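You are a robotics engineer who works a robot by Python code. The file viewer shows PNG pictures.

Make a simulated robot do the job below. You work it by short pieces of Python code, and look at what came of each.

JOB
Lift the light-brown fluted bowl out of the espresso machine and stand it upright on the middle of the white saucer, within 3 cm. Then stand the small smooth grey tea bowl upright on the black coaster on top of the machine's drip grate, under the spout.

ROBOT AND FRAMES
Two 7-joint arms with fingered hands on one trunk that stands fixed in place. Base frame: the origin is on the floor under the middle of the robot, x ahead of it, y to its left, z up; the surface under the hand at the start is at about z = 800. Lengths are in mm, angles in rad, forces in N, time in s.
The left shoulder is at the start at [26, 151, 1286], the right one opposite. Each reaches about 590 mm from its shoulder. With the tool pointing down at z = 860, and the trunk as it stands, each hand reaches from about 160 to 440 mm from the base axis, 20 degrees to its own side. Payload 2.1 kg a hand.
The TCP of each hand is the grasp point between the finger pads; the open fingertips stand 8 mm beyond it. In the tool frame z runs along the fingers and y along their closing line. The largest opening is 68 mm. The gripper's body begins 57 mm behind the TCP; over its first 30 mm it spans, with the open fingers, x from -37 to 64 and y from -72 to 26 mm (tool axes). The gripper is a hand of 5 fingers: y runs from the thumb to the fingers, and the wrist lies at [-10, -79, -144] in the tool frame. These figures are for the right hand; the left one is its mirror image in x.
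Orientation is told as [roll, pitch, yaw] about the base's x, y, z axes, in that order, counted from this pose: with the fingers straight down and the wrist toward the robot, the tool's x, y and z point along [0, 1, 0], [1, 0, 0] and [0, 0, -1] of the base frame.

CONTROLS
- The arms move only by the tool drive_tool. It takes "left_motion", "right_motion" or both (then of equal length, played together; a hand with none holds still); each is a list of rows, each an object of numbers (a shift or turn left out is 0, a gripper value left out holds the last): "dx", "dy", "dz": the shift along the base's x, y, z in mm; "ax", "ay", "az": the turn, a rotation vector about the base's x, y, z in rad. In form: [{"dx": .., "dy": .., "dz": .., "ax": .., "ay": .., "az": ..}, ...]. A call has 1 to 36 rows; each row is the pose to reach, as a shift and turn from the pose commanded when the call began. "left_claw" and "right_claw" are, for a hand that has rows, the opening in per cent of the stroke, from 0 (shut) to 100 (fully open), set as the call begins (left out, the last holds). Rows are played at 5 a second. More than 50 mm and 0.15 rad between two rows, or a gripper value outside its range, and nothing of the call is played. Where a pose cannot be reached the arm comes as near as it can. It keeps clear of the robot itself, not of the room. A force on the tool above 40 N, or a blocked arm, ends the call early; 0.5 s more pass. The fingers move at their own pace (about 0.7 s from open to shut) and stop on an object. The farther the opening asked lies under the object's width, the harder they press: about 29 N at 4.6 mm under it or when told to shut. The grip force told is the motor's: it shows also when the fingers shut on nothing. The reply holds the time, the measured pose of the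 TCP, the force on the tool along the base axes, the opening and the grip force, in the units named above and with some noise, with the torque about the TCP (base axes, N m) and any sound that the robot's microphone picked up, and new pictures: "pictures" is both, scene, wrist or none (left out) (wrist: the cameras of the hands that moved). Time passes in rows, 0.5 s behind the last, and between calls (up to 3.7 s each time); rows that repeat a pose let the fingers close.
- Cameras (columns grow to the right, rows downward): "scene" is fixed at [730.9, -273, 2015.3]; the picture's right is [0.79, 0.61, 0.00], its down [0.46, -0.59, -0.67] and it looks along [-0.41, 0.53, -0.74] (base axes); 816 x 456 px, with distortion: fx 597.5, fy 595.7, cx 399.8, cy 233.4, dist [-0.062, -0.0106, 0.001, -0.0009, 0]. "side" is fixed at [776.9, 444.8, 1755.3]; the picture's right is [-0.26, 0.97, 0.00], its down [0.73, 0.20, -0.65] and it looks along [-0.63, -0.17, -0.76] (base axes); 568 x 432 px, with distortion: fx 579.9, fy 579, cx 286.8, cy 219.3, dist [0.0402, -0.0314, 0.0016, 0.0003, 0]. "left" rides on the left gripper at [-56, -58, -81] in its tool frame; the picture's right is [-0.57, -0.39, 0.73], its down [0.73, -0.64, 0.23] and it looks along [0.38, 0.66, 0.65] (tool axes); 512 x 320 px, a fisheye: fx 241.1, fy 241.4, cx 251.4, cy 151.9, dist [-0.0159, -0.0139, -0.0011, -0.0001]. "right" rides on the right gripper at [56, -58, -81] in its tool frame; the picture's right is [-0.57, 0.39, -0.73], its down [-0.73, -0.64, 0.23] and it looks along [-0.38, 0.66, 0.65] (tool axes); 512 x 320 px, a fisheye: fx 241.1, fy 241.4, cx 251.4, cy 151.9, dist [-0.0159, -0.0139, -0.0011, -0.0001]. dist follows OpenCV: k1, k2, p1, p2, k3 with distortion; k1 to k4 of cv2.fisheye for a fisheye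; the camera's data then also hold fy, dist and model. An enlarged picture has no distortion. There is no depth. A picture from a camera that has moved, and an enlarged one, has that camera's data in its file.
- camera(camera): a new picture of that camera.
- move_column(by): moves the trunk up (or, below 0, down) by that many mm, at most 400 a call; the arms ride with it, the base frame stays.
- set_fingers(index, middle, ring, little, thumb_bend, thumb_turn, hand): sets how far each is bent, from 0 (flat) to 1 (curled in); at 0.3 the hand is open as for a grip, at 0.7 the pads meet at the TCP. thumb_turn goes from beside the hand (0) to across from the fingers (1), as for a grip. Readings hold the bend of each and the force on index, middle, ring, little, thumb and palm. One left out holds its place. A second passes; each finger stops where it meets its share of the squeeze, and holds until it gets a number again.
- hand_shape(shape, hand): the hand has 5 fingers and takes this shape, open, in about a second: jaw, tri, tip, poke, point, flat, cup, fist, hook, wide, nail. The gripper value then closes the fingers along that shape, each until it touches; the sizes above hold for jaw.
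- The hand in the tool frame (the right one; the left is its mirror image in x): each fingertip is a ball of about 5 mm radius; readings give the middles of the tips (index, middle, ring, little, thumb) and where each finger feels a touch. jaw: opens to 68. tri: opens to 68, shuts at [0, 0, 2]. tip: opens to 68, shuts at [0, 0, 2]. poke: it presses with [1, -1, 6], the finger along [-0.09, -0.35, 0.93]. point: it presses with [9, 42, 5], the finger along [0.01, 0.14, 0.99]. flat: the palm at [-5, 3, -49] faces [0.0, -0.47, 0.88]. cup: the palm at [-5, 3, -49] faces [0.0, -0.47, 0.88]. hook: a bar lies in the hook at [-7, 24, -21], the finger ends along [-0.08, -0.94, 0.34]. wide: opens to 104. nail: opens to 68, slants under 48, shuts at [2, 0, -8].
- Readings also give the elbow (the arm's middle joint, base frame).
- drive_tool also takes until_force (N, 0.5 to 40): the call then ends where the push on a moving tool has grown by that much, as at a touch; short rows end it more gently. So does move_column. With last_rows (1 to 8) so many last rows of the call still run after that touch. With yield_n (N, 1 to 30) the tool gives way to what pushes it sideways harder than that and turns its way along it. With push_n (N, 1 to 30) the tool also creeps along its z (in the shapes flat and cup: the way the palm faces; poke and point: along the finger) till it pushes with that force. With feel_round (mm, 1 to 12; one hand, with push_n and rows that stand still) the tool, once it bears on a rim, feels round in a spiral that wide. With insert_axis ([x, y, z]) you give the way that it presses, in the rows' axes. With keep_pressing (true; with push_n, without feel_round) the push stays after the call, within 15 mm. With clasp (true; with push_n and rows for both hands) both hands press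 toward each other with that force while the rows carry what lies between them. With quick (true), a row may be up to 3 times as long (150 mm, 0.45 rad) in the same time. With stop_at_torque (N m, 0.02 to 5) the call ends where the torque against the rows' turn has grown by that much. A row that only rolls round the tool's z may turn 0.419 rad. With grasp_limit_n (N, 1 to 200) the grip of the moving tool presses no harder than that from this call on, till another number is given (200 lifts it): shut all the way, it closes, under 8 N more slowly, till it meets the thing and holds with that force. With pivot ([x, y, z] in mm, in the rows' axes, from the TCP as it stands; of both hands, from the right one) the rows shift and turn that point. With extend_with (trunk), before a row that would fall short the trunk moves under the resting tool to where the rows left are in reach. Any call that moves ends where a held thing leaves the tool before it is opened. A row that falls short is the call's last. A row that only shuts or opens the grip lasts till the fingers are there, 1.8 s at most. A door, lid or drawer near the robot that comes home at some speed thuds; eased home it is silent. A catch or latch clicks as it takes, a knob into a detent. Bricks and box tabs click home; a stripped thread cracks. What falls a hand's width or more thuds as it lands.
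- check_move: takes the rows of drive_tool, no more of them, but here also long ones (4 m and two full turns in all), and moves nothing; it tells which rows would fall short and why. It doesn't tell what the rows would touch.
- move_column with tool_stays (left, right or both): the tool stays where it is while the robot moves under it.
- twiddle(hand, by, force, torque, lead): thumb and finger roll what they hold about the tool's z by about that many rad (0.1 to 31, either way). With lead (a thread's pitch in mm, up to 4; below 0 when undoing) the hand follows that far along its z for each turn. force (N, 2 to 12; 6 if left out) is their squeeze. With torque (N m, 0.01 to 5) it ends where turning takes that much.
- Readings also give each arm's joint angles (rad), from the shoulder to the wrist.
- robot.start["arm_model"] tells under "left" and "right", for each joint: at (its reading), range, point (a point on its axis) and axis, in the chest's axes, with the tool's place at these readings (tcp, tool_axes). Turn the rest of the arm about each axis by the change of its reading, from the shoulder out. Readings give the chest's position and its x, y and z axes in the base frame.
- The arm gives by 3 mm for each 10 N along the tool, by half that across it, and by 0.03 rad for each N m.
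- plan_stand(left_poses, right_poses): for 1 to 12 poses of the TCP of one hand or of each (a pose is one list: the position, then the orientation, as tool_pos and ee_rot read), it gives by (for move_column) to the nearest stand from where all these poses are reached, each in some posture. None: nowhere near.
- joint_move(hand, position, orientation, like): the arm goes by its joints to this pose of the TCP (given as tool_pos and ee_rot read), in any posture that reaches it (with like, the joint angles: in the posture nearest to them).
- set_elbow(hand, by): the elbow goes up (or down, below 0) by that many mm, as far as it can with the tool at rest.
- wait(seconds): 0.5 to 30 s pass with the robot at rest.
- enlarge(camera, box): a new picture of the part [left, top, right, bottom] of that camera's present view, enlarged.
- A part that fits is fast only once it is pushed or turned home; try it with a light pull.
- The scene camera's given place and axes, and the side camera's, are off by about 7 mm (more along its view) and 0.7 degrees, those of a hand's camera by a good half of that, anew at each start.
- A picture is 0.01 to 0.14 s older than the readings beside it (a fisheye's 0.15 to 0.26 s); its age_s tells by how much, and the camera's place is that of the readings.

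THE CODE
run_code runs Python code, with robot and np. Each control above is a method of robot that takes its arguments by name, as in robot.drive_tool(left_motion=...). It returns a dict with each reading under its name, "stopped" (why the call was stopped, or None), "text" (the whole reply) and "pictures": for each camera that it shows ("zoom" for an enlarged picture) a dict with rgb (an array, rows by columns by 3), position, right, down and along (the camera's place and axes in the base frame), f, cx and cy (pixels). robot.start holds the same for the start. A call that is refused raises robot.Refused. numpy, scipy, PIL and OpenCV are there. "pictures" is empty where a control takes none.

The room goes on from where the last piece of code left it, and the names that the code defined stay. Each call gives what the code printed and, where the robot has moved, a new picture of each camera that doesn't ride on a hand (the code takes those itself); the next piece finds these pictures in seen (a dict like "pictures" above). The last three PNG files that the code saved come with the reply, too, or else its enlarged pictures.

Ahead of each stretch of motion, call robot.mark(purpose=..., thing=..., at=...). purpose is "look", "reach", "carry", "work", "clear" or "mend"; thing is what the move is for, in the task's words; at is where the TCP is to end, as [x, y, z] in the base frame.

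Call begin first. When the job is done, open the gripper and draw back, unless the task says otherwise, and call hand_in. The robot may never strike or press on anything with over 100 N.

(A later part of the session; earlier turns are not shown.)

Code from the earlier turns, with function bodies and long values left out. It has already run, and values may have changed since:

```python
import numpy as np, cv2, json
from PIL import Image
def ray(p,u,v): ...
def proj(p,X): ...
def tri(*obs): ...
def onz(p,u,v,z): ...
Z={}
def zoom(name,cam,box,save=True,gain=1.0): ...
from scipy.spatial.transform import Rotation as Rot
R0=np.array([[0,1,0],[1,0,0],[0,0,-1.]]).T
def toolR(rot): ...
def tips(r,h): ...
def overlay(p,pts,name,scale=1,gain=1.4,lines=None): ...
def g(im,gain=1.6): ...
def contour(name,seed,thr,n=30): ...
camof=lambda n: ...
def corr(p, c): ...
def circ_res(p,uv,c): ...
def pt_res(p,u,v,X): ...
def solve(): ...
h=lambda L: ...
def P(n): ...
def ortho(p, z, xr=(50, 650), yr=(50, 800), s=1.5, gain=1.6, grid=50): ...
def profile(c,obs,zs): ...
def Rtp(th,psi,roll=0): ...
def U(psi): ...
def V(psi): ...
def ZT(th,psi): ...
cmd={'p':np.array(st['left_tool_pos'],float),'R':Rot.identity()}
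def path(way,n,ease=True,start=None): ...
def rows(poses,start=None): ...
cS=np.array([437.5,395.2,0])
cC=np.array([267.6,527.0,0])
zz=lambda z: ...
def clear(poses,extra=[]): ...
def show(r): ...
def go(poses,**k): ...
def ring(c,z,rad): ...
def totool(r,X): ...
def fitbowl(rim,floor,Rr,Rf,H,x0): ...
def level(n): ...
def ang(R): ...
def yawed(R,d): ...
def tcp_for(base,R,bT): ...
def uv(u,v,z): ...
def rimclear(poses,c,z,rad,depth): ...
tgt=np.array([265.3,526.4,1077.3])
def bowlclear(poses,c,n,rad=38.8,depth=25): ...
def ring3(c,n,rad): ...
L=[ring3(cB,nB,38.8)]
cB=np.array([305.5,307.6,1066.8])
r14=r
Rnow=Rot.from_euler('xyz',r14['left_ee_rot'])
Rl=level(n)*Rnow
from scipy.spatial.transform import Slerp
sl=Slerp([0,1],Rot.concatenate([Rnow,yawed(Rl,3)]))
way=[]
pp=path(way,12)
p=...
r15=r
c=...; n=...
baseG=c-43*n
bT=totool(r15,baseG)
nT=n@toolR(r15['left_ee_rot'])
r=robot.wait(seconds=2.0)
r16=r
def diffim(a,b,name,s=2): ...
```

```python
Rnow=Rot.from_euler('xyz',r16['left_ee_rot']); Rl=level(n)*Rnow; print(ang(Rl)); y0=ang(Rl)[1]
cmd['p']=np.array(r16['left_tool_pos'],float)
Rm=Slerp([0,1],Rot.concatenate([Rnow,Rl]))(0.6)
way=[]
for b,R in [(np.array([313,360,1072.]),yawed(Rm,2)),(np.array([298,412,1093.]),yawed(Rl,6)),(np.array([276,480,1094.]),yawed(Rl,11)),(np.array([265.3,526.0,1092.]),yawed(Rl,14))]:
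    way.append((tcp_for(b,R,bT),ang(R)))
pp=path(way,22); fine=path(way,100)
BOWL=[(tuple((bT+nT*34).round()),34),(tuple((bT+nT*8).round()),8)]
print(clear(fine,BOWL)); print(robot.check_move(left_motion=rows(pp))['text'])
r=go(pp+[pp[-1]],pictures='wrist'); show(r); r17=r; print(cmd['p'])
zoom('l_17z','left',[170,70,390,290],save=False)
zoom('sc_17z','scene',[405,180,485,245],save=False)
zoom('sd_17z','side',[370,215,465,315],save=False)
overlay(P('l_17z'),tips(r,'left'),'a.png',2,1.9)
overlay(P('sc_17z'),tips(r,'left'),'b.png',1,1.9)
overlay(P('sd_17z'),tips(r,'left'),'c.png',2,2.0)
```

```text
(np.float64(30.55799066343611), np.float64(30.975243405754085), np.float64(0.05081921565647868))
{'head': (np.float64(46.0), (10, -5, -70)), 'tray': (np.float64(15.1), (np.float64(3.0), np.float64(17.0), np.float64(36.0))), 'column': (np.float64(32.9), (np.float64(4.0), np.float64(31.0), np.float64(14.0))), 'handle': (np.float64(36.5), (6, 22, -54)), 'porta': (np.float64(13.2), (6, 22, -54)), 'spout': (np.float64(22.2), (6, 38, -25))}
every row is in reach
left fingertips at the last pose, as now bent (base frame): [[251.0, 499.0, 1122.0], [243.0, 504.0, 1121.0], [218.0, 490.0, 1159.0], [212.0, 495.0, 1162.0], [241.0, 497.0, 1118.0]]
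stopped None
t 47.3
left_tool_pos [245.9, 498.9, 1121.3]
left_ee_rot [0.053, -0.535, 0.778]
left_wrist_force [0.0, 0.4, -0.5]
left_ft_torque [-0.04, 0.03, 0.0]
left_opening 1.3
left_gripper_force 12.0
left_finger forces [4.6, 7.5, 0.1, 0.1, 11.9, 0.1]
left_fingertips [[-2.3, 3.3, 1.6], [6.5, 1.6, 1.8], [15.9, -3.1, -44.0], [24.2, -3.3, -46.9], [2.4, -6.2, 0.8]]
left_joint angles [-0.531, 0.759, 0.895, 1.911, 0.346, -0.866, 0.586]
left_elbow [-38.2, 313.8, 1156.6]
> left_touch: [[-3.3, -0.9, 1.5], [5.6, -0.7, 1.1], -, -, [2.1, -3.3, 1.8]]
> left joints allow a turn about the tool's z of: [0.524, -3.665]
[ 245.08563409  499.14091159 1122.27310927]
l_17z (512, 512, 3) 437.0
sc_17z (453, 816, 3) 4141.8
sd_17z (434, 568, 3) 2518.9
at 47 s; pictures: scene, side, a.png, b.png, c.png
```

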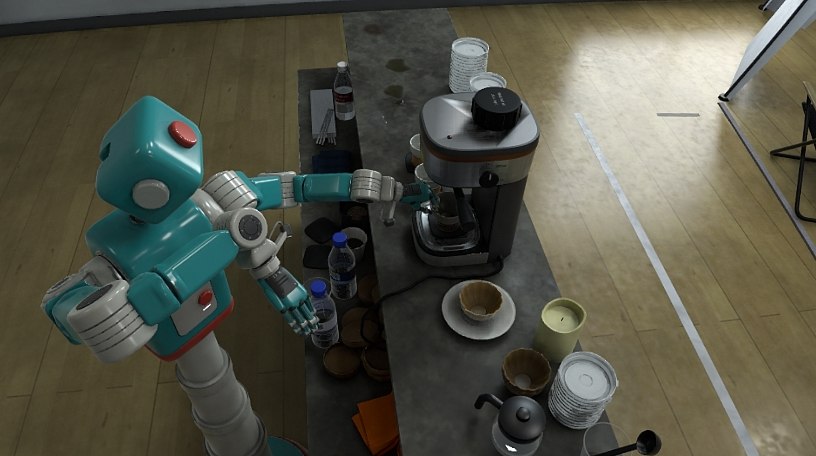

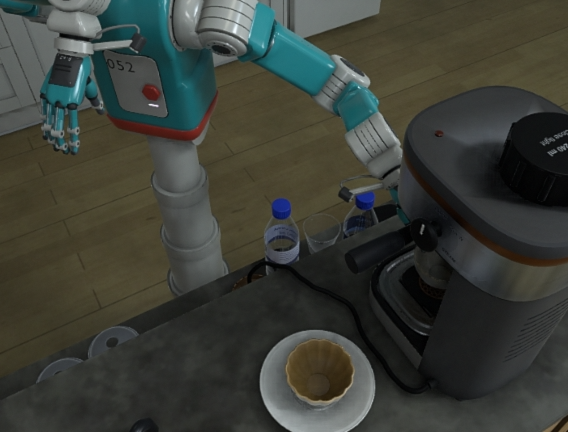

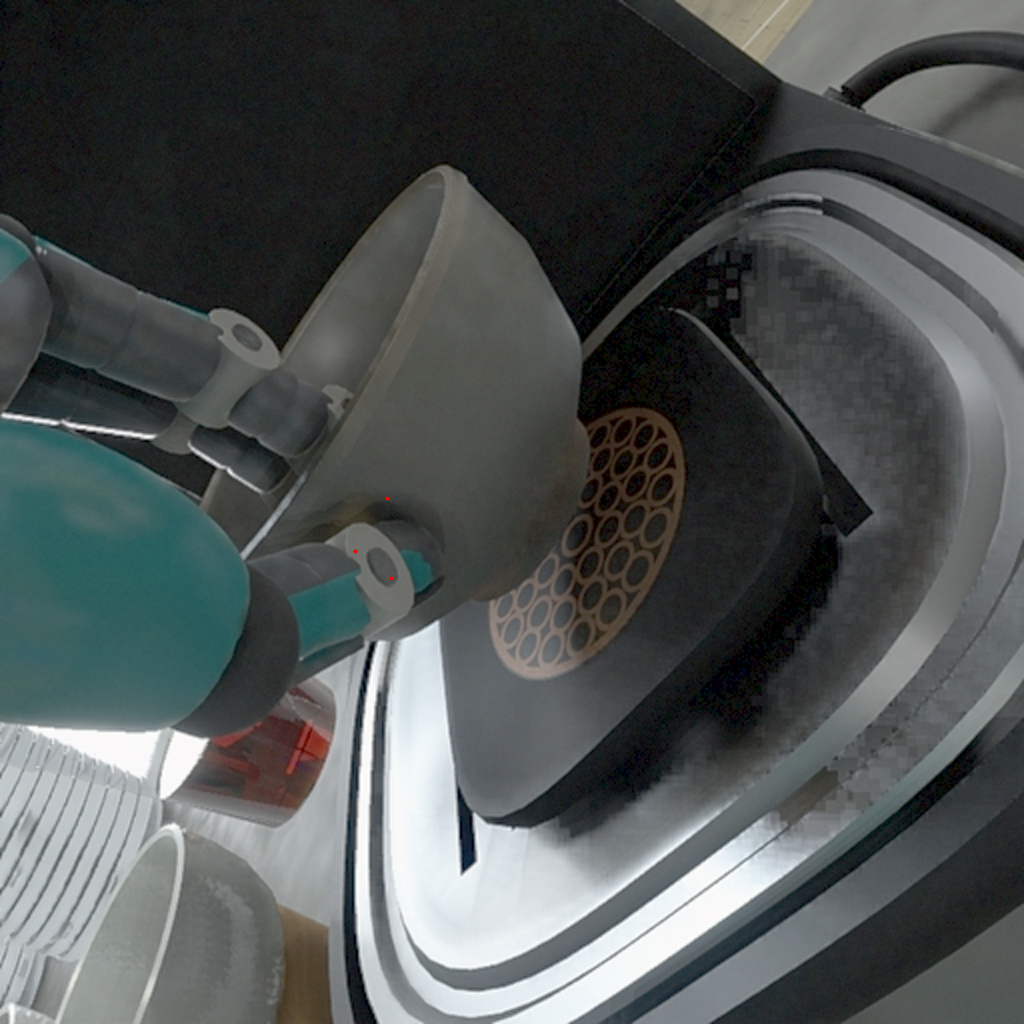

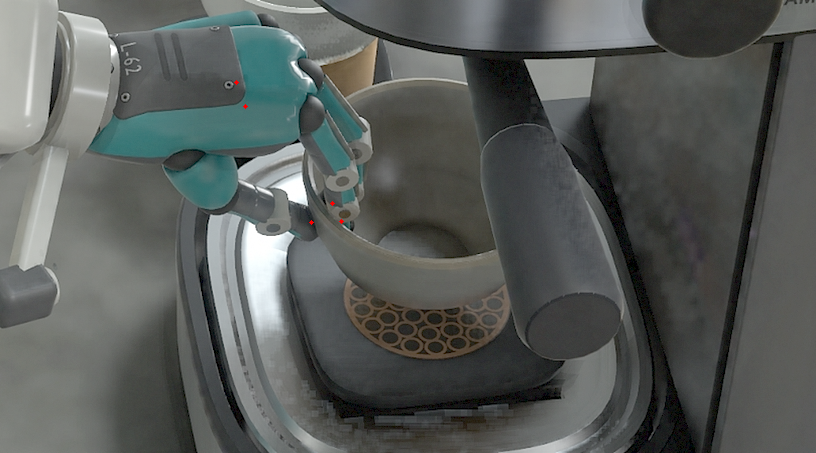

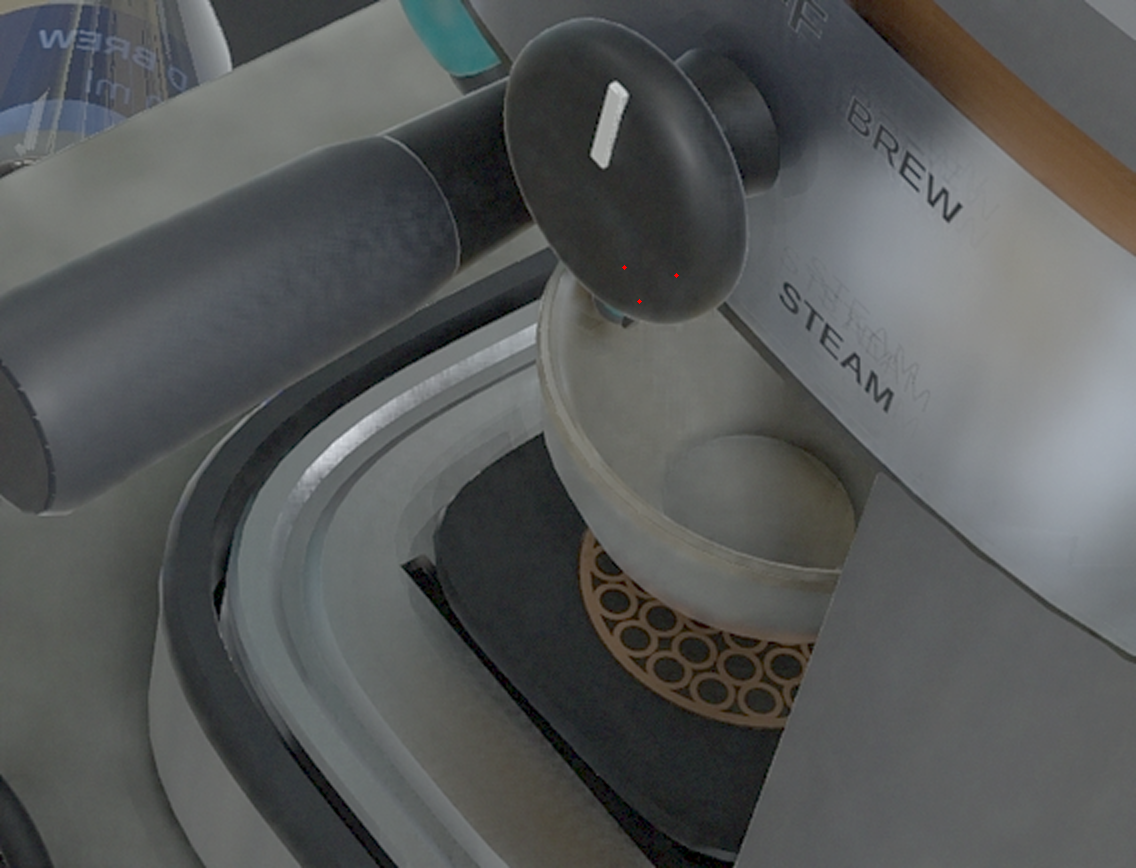

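```python
c,n=fitbowl({'sc_17z':[(355,96),(385,85),(425,80),(465,84),(307,175),(322,208),(355,240),(400,257),(450,262),(495,255)],
 'sd_17z':h([(555,280),(543,335),(555,405),(600,475),(670,532),(750,565),(835,575)]),
 'l_17z':h([(290,345),(330,285),(385,213),(435,172),(450,185),(435,245),(400,315),(355,395)])},
 {'sc_17z':[(378,245),(395,228),(422,222),(450,230),(468,255)],'sd_17z':h([(665,480),(690,447),(750,435),(815,455),(855,510)])},38.8,15.1,39.4,[265,526,1135])
base=c-43*n; print(base,base-tgt)
assert np.hypot(*(base-tgt)[:2])<6 and n[2]>0.99
Lv=level(n); gap=base[2]-1077.3
dz=[gap*0.25,gap*0.52,gap*0.72,gap-2.6,gap-1.4,gap-0.4,gap+0.6,gap+1.6,gap+2.6,gap+3.6,gap+4.6]
pp=[]; off=np.array(r17['left_tool_pos'])-base; sh=(tgt-base)*[1,1,0]
for i,d in enumerate(dz):
    k=min(1,(i+1)/3); Lk=Rot.from_rotvec(Lv.as_rotvec()*k)
    pp.append((cmd['p']+(Lk.apply(off)-off)+k*sh-zz(d),Lk*cmd['R']))
r=go(pp,until_force=2.0,pictures='wrist'); show(r); r18=r
zoom('l_18z','left',[170,70,390,290],save=False)
zoom('sc_18z','scene',[405,180,485,245],save=False)
L=[ring(tgt,1077.3+43,38.8)]
overlay(P('l_18z'),tips(r,'left'),'a.png',2,1.9,L)
overlay(P('sc_18z'),tips(r,'left'),'b.png',1,1.9,L)
```

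```text
rim centre [ 266.7  524.2 1134.8] axis [ 0.031 -0.022  0.999] tilt 2.2 rms 0.37
[ 265.38164052  525.11568264 1091.82655183] [ 0.08164052 -1.28431736 14.52655183]
stopped stopped in row 11 (left hand): the force on the tool changed by as much as was asked; the commanded pose now lies on the row's line, as far along as the tool got
t 50.1
left_tool_pos [244.2, 500.4, 1103.6]
left_ee_rot [0.011, -0.536, 0.807]
left_wrist_force [0.7, -0.1, -0.8]
left_ft_torque [-0.03, 0.03, 0.01]
left_opening 1.3
left_gripper_force 12.2
left_finger forces [4.5, 7.5, 0.0, 0.0, 11.5, 0.0]
left_fingertips [[-2.8, 1.4, 2.0], [6.5, 1.6, 1.8], [15.9, -3.1, -44.0], [24.2, -3.3, -46.9], [2.4, -6.2, 0.8]]
left_joint angles [-0.515, 0.716, 0.871, 1.868, 0.333, -0.794, 0.59]
left_elbow [-37.7, 308.8, 1148.0]
> left_touch: [[-3.0, -0.6, 1.0], [5.1, -1.2, 0.8], -, -, [2.3, -4.0, 1.8]]
> left joints allow a turn about the tool's z of: [0.524, -3.665]
> stopped in row 11 (left hand): the force on the tool changed by as much as was asked; the commanded pose now lies on the row's line, as far along as the tool got
l_18z (512, 512, 3) 437.0
sc_18z (453, 816, 3) 4141.8
at 50 s; pictures: scene, side, a.png, b.png
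```

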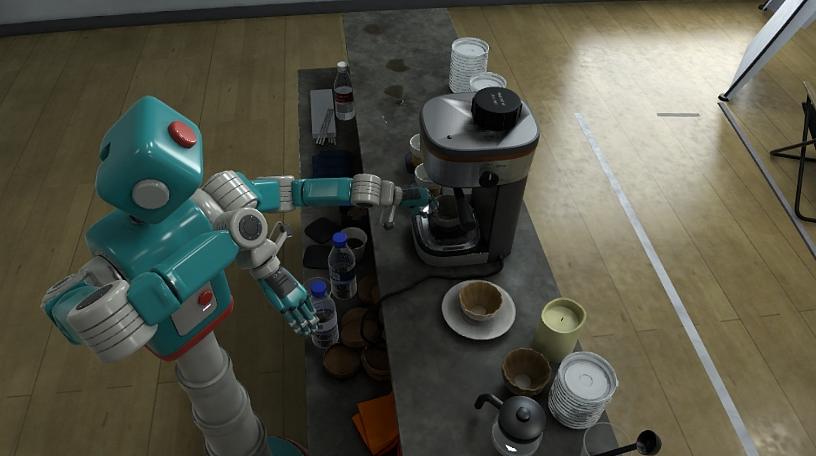

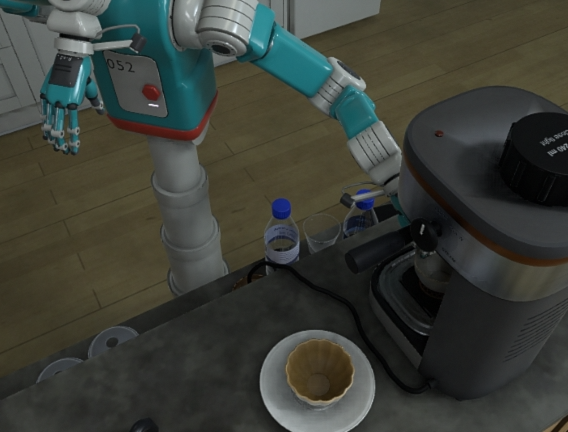

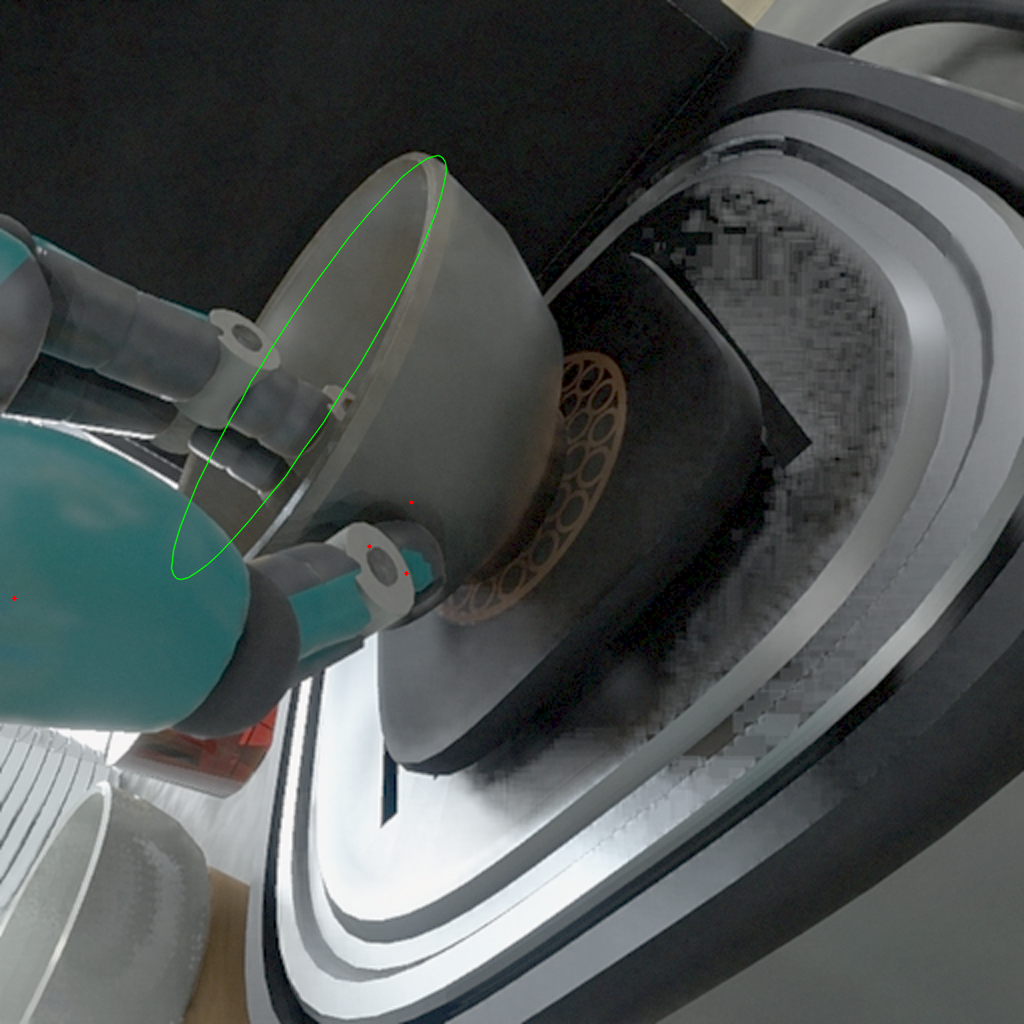

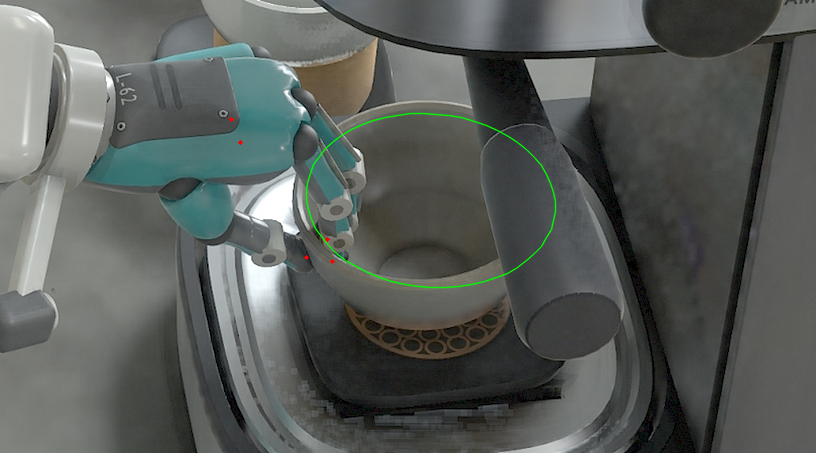

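```python
out=np.array([172,415,1175.])
robot.mark(purpose='clear',thing='small smooth grey tea bowl',at=out.tolist())
r=go([(cmd['p'],cmd['R'])]*2,left_claw=42,pictures='wrist'); show(r); r19=r
zoom('l_19z','left',[170,70,390,290],save=False)
zoom('sc_19z','scene',[405,180,485,245],save=False)
overlay(P('l_19z'),tips(r,'left'),'a.png',2,1.9,L)
overlay(P('sc_19z'),tips(r,'left'),'b.png',1,1.9,L)
```

```text
stopped None
t 51.4
left_tool_pos [244.2, 500.3, 1103.7]
left_ee_rot [0.01, -0.537, 0.809]
left_wrist_force [-0.6, -0.6, 0.7]
left_ft_torque [0.0, 0.03, 0.0]
left_opening 27.4
left_gripper_force 0.1
left_finger forces [0.0, 0.1, 0.1, 0.1, 0.0, 0.0]
left_fingertips [[-6.1, 18.3, 1.9], [5.8, 19.0, 2.1], [15.8, -4.8, -38.2], [24.4, -5.4, -41.4], [0.0, -18.8, 2.3]]
left_joint angles [-0.515, 0.716, 0.871, 1.868, 0.333, -0.794, 0.59]
left_elbow [-37.7, 308.8, 1148.0]
> left joints allow a turn about the tool's z of: [0.524, -3.665]
l_19z (512, 512, 3) 437.0
sc_19z (453, 816, 3) 4141.8
at 51 s; pictures: scene, side, a.png, b.png
```

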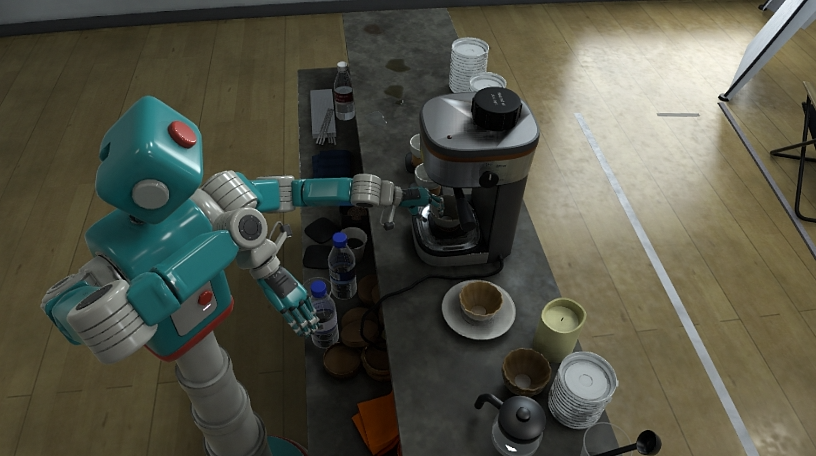

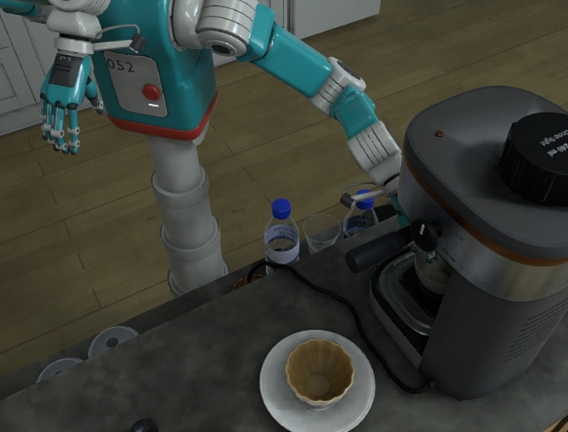

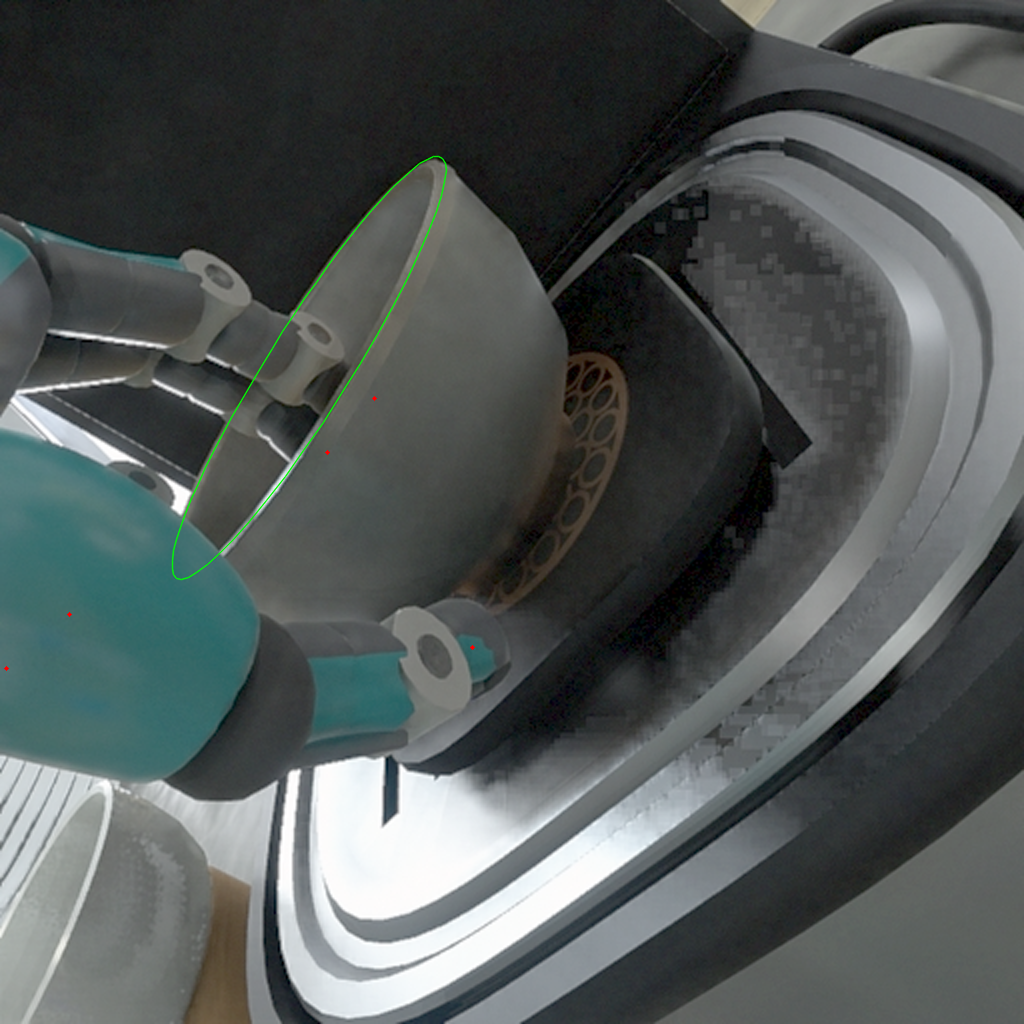

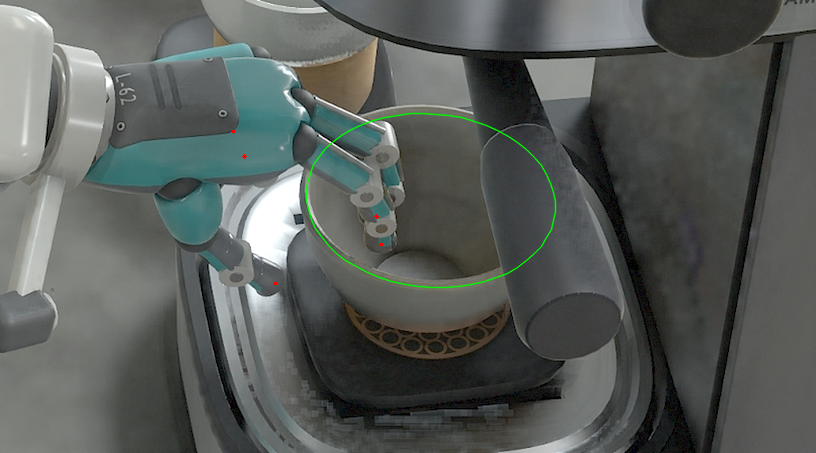

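```python
p0=cmd['p'].copy(); a0=ang(cmd['R'])
way=[(p0-7*U(46)+zz(17),a0),(p0-22*U(46)+zz(30),a0),(p0-58*U(46)+zz(38),(29,46,0))]
pp=path(way,8); fine=path(way,80)
print(rimclear(fine,np.array([264.5,527,0]),1121,38.8,25),clear(fine))
r=go(pp); print(r['stopped'],r['left_tool_pos'],r['left_finger forces'])
assert r['stopped'] is None
pp=path([(np.array([185,400,1195.]),(20,38,0))],7)
print(clear(pp)); robot.mark(purpose='clear',thing='small smooth grey tea bowl',at=[185,400,1195])
r=go(pp,left_claw=100,pictures='wrist'); show(r); r20=r
zoom('l_20z','left',[170,70,390,290],save=False)
zoom('sc_20z','scene',[405,180,485,245],save=False)
zoom('sd_20z','side',[370,215,465,315],save=False)
overlay(P('l_20z'),None,'a.png',2,1.9)
overlay(P('sc_20z'),None,'b.png',1,1.9)
overlay(P('sd_20z'),None,'c.png',2,2.0)
```

```text
(np.float64(4.2), 0, (18, 17, -24)) {'head': (np.float64(41.3), (10, -5, -70)), 'tray': (np.float64(8.0), (0, -20, 3)), 'column': (np.float64(72.7), (6, 38, -25)), 'handle': (np.float64(39.0), (6, 38, -25)), 'porta': (np.float64(14.7), (6, 22, -54)), 'spout': (np.float64(23.5), (6, 38, -25))}
None [204.7, 459.0, 1142.4] [0.1, 0.1, 0.1, 0.0, 0.1, 0.0]
{'head': (np.float64(45.6), (6, 38, -25)), 'tray': (np.float64(61.9), (0, -20, 3)), 'column': (np.float64(132.6), (6, 38, -25)), 'handle': (np.float64(59.4), (6, 38, -25)), 'porta': (np.float64(31.8), (6, 38, -25)), 'spout': (np.float64(57.4), (6, 38, -25))}
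stopped None
t 55.3
left_tool_pos [185.9, 399.6, 1195.5]
left_ee_rot [-0.003, -0.358, 0.663]
left_wrist_force [-0.1, 0.0, 0.8]
left_ft_torque [-0.03, -0.01, 0.01]
left_opening 65.7
left_gripper_force 0.0
left_finger forces [0.0, 0.1, 0.0, 0.1, 0.0, 0.0]
left_fingertips [[-5.5, 38.9, 2.5], [6.0, 38.6, 3.2], [16.3, -5.2, -37.1], [24.5, -5.0, -40.3], [-0.3, -38.9, 0.3]]
left_joint angles [-0.803, 0.7, 1.436, 2.471, 0.904, -1.386, 0.55]
left_elbow [-85.1, 312.7, 1182.4]
> left joints allow a turn about the tool's z of: [2.443, -0.175]
l_20z (512, 512, 3) 437.0
sc_20z (453, 816, 3) 4141.8
sd_20z (434, 568, 3) 2518.9
at 55 s; pictures: scene, side, a.png, b.png, c.png
```

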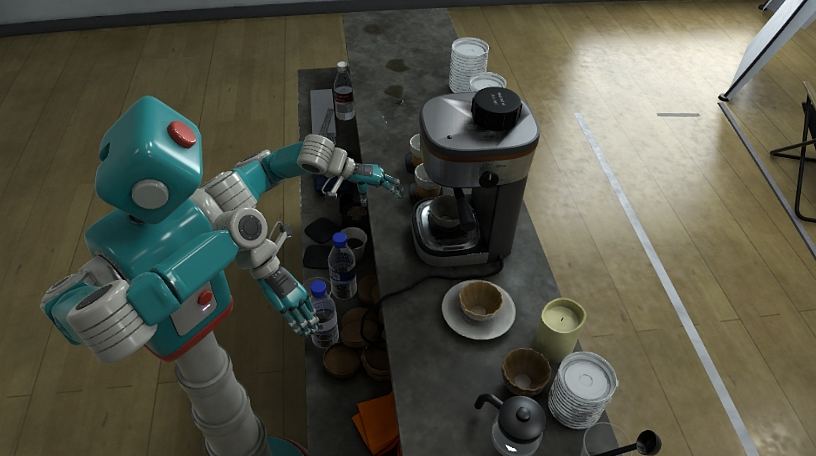

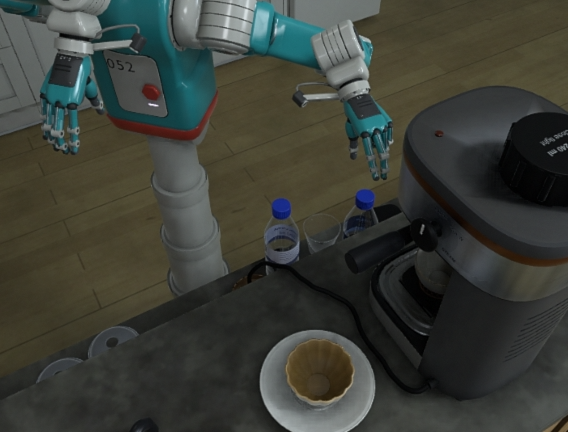

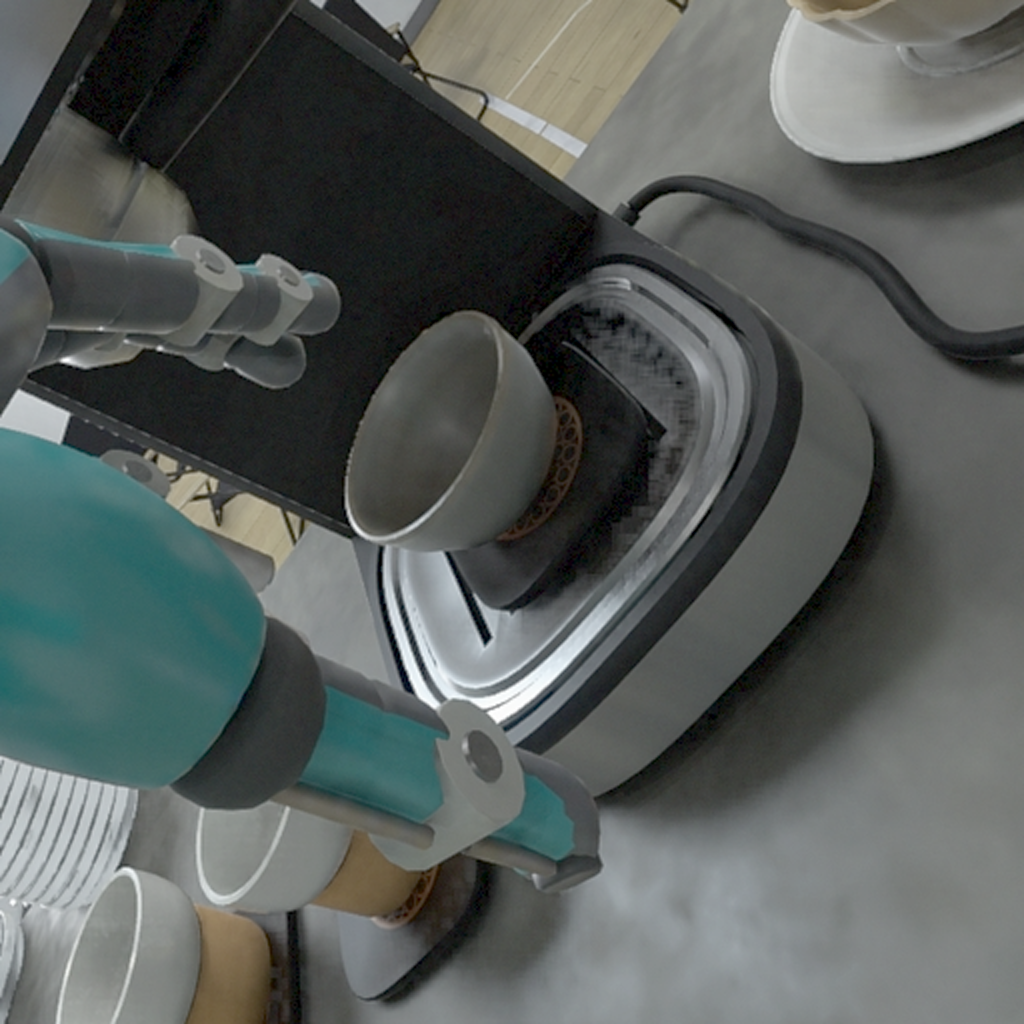

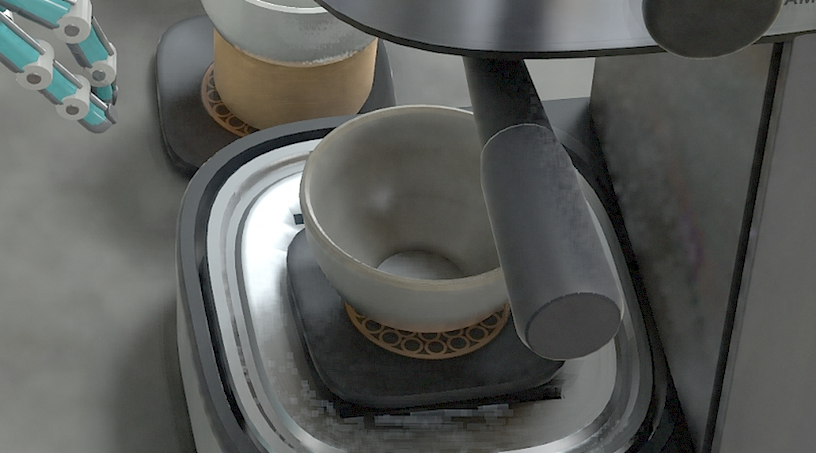

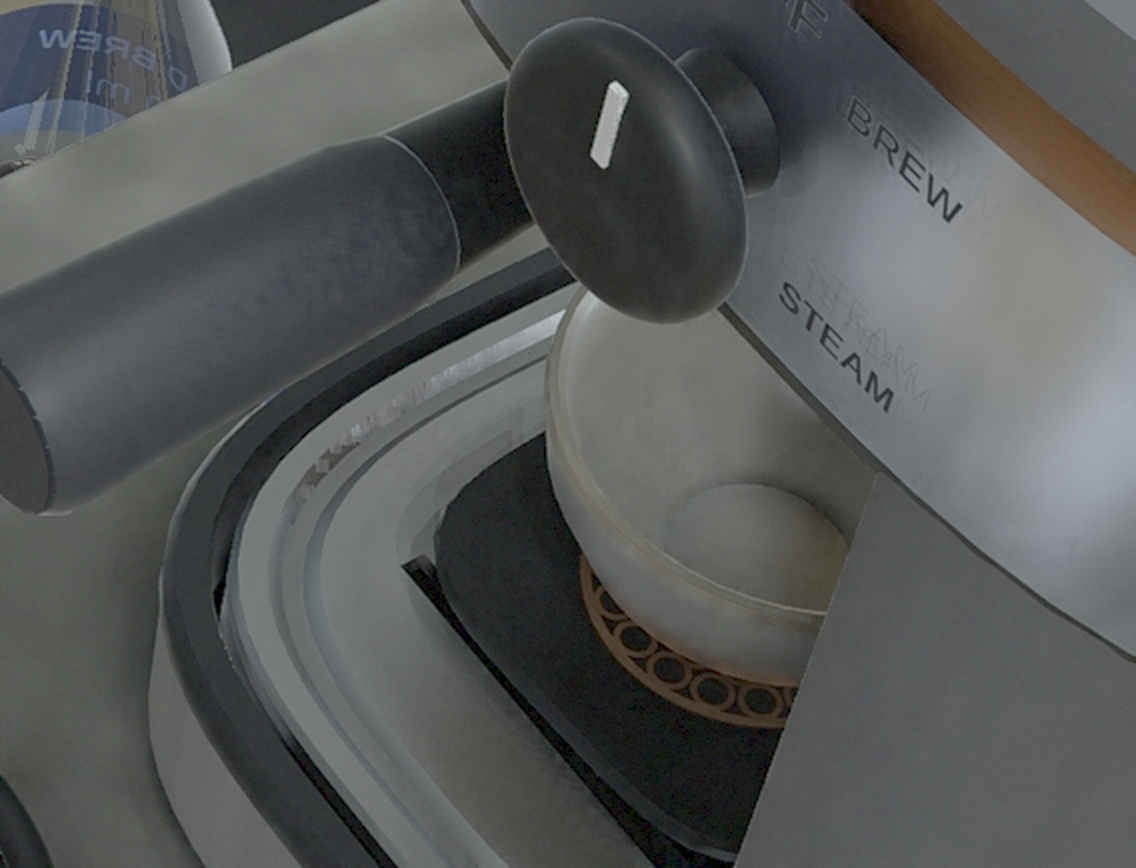

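```python
c,n=fitbowl({'sc_20z':[(304,190),(318,148),(360,117),(420,107),(470,114),(315,228),(350,262),(400,281),(450,284),(495,273)],
 'sd_20z':h([(585,295),(555,350),(558,430),(600,505),(670,565),(750,602),(825,617)]),
 'l_20z':h([(349,490),(365,420),(410,350),(465,314),(495,335),(497,390),(465,470),(415,525),(375,540)])},
 {'sc_20z':[(378,265),(395,253),(420,249),(448,257),(466,277)],'sd_20z':h([(668,530),(690,497),(745,484),(805,500),(845,542)])},38.8,15.1,39.4,[265,526,1122])
print('grey vs coaster',(c-cC)[:2].round(1),'vs spout',(c[:2]-[260,526]).round(1))
zoom('sc_21z','scene',[425,260,530,345],save=False); zoom('sd_21z','side',[250,310,385,432],save=False)
Ls=[ring(cS,1075,42.4),ring(cS,1042.9,73.8)]
overlay(P('sc_21z'),None,'a.png',1,1.4,Ls); overlay(P('sd_21z'),None,'b.png',1,1.4,Ls)
Z['sc_e']=robot.camera(camera='scene')['pictures']['scene']
diffim('sc_0','sc_e','c.png',2)
```

```text
rim centre [ 263.3  527.8 1119.2] axis [-0.002 -0.009  1.   ] tilt 0.5 rms 0.45
grey vs coaster [-4.3  0.8] vs spout [3.3 1.8]
sc_21z (453, 816, 3) 3151.6
sd_21z (434, 568, 3) 2078.9
at 55 s; pictures: a.png, b.png, c.png
```

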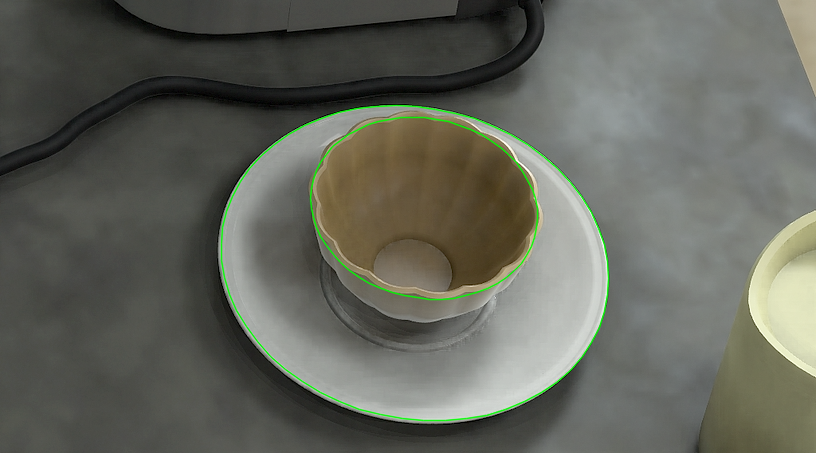

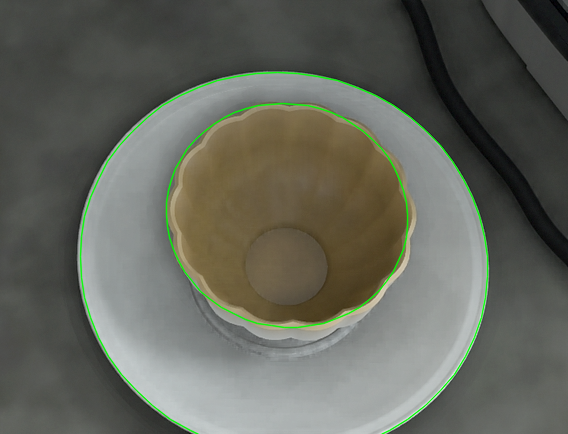

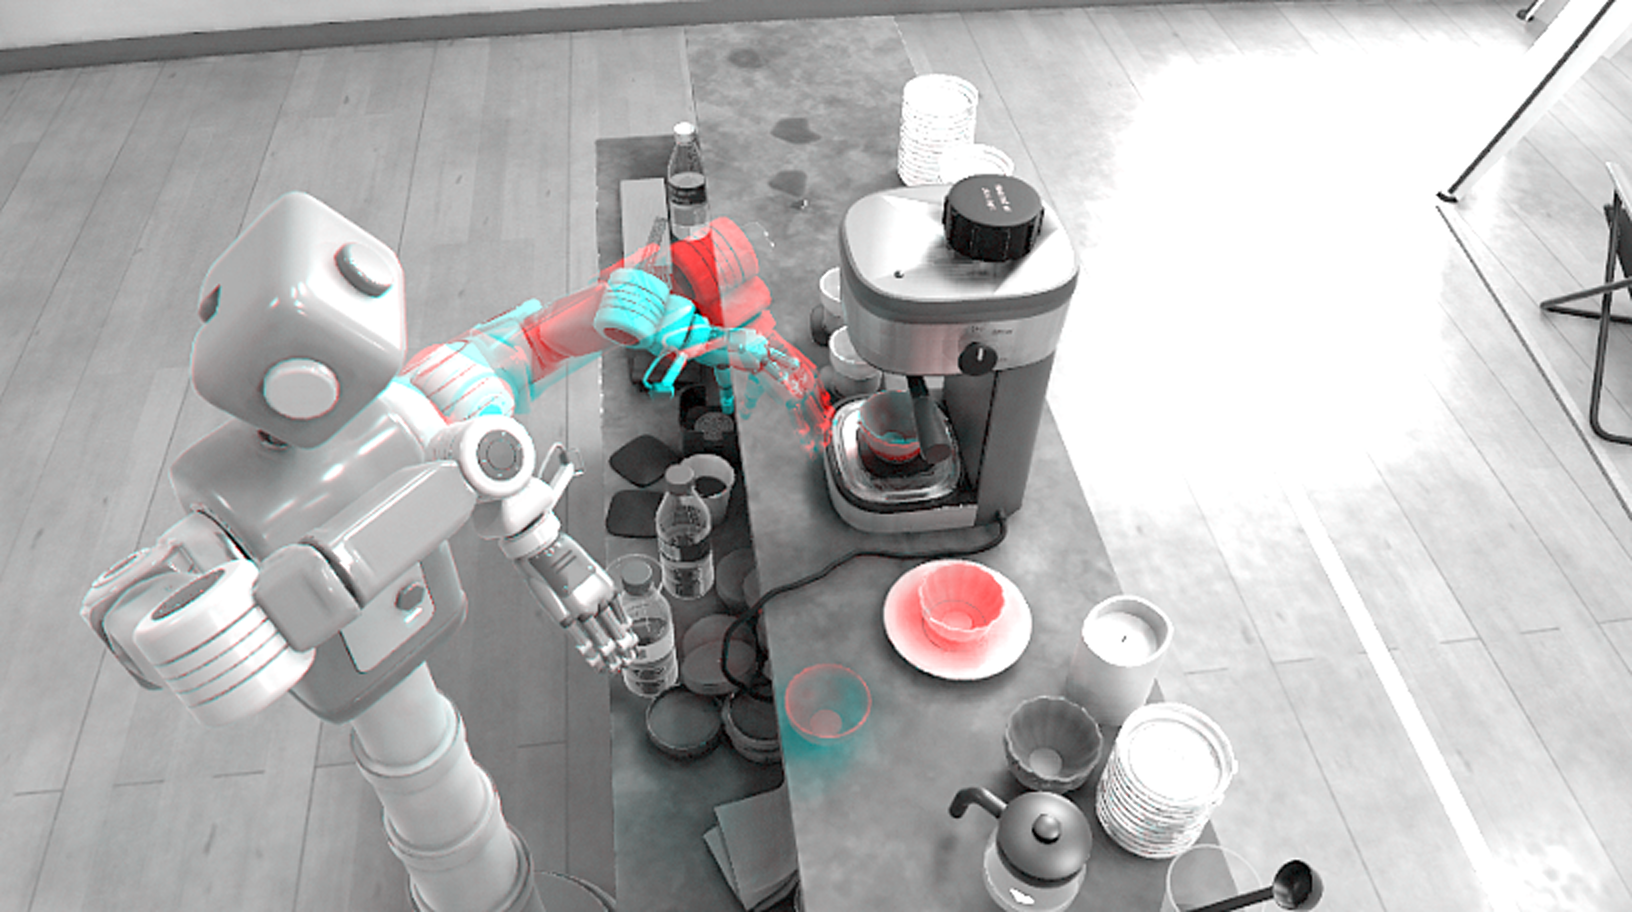

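Request:
hand_in()

```text
Handed in.
```

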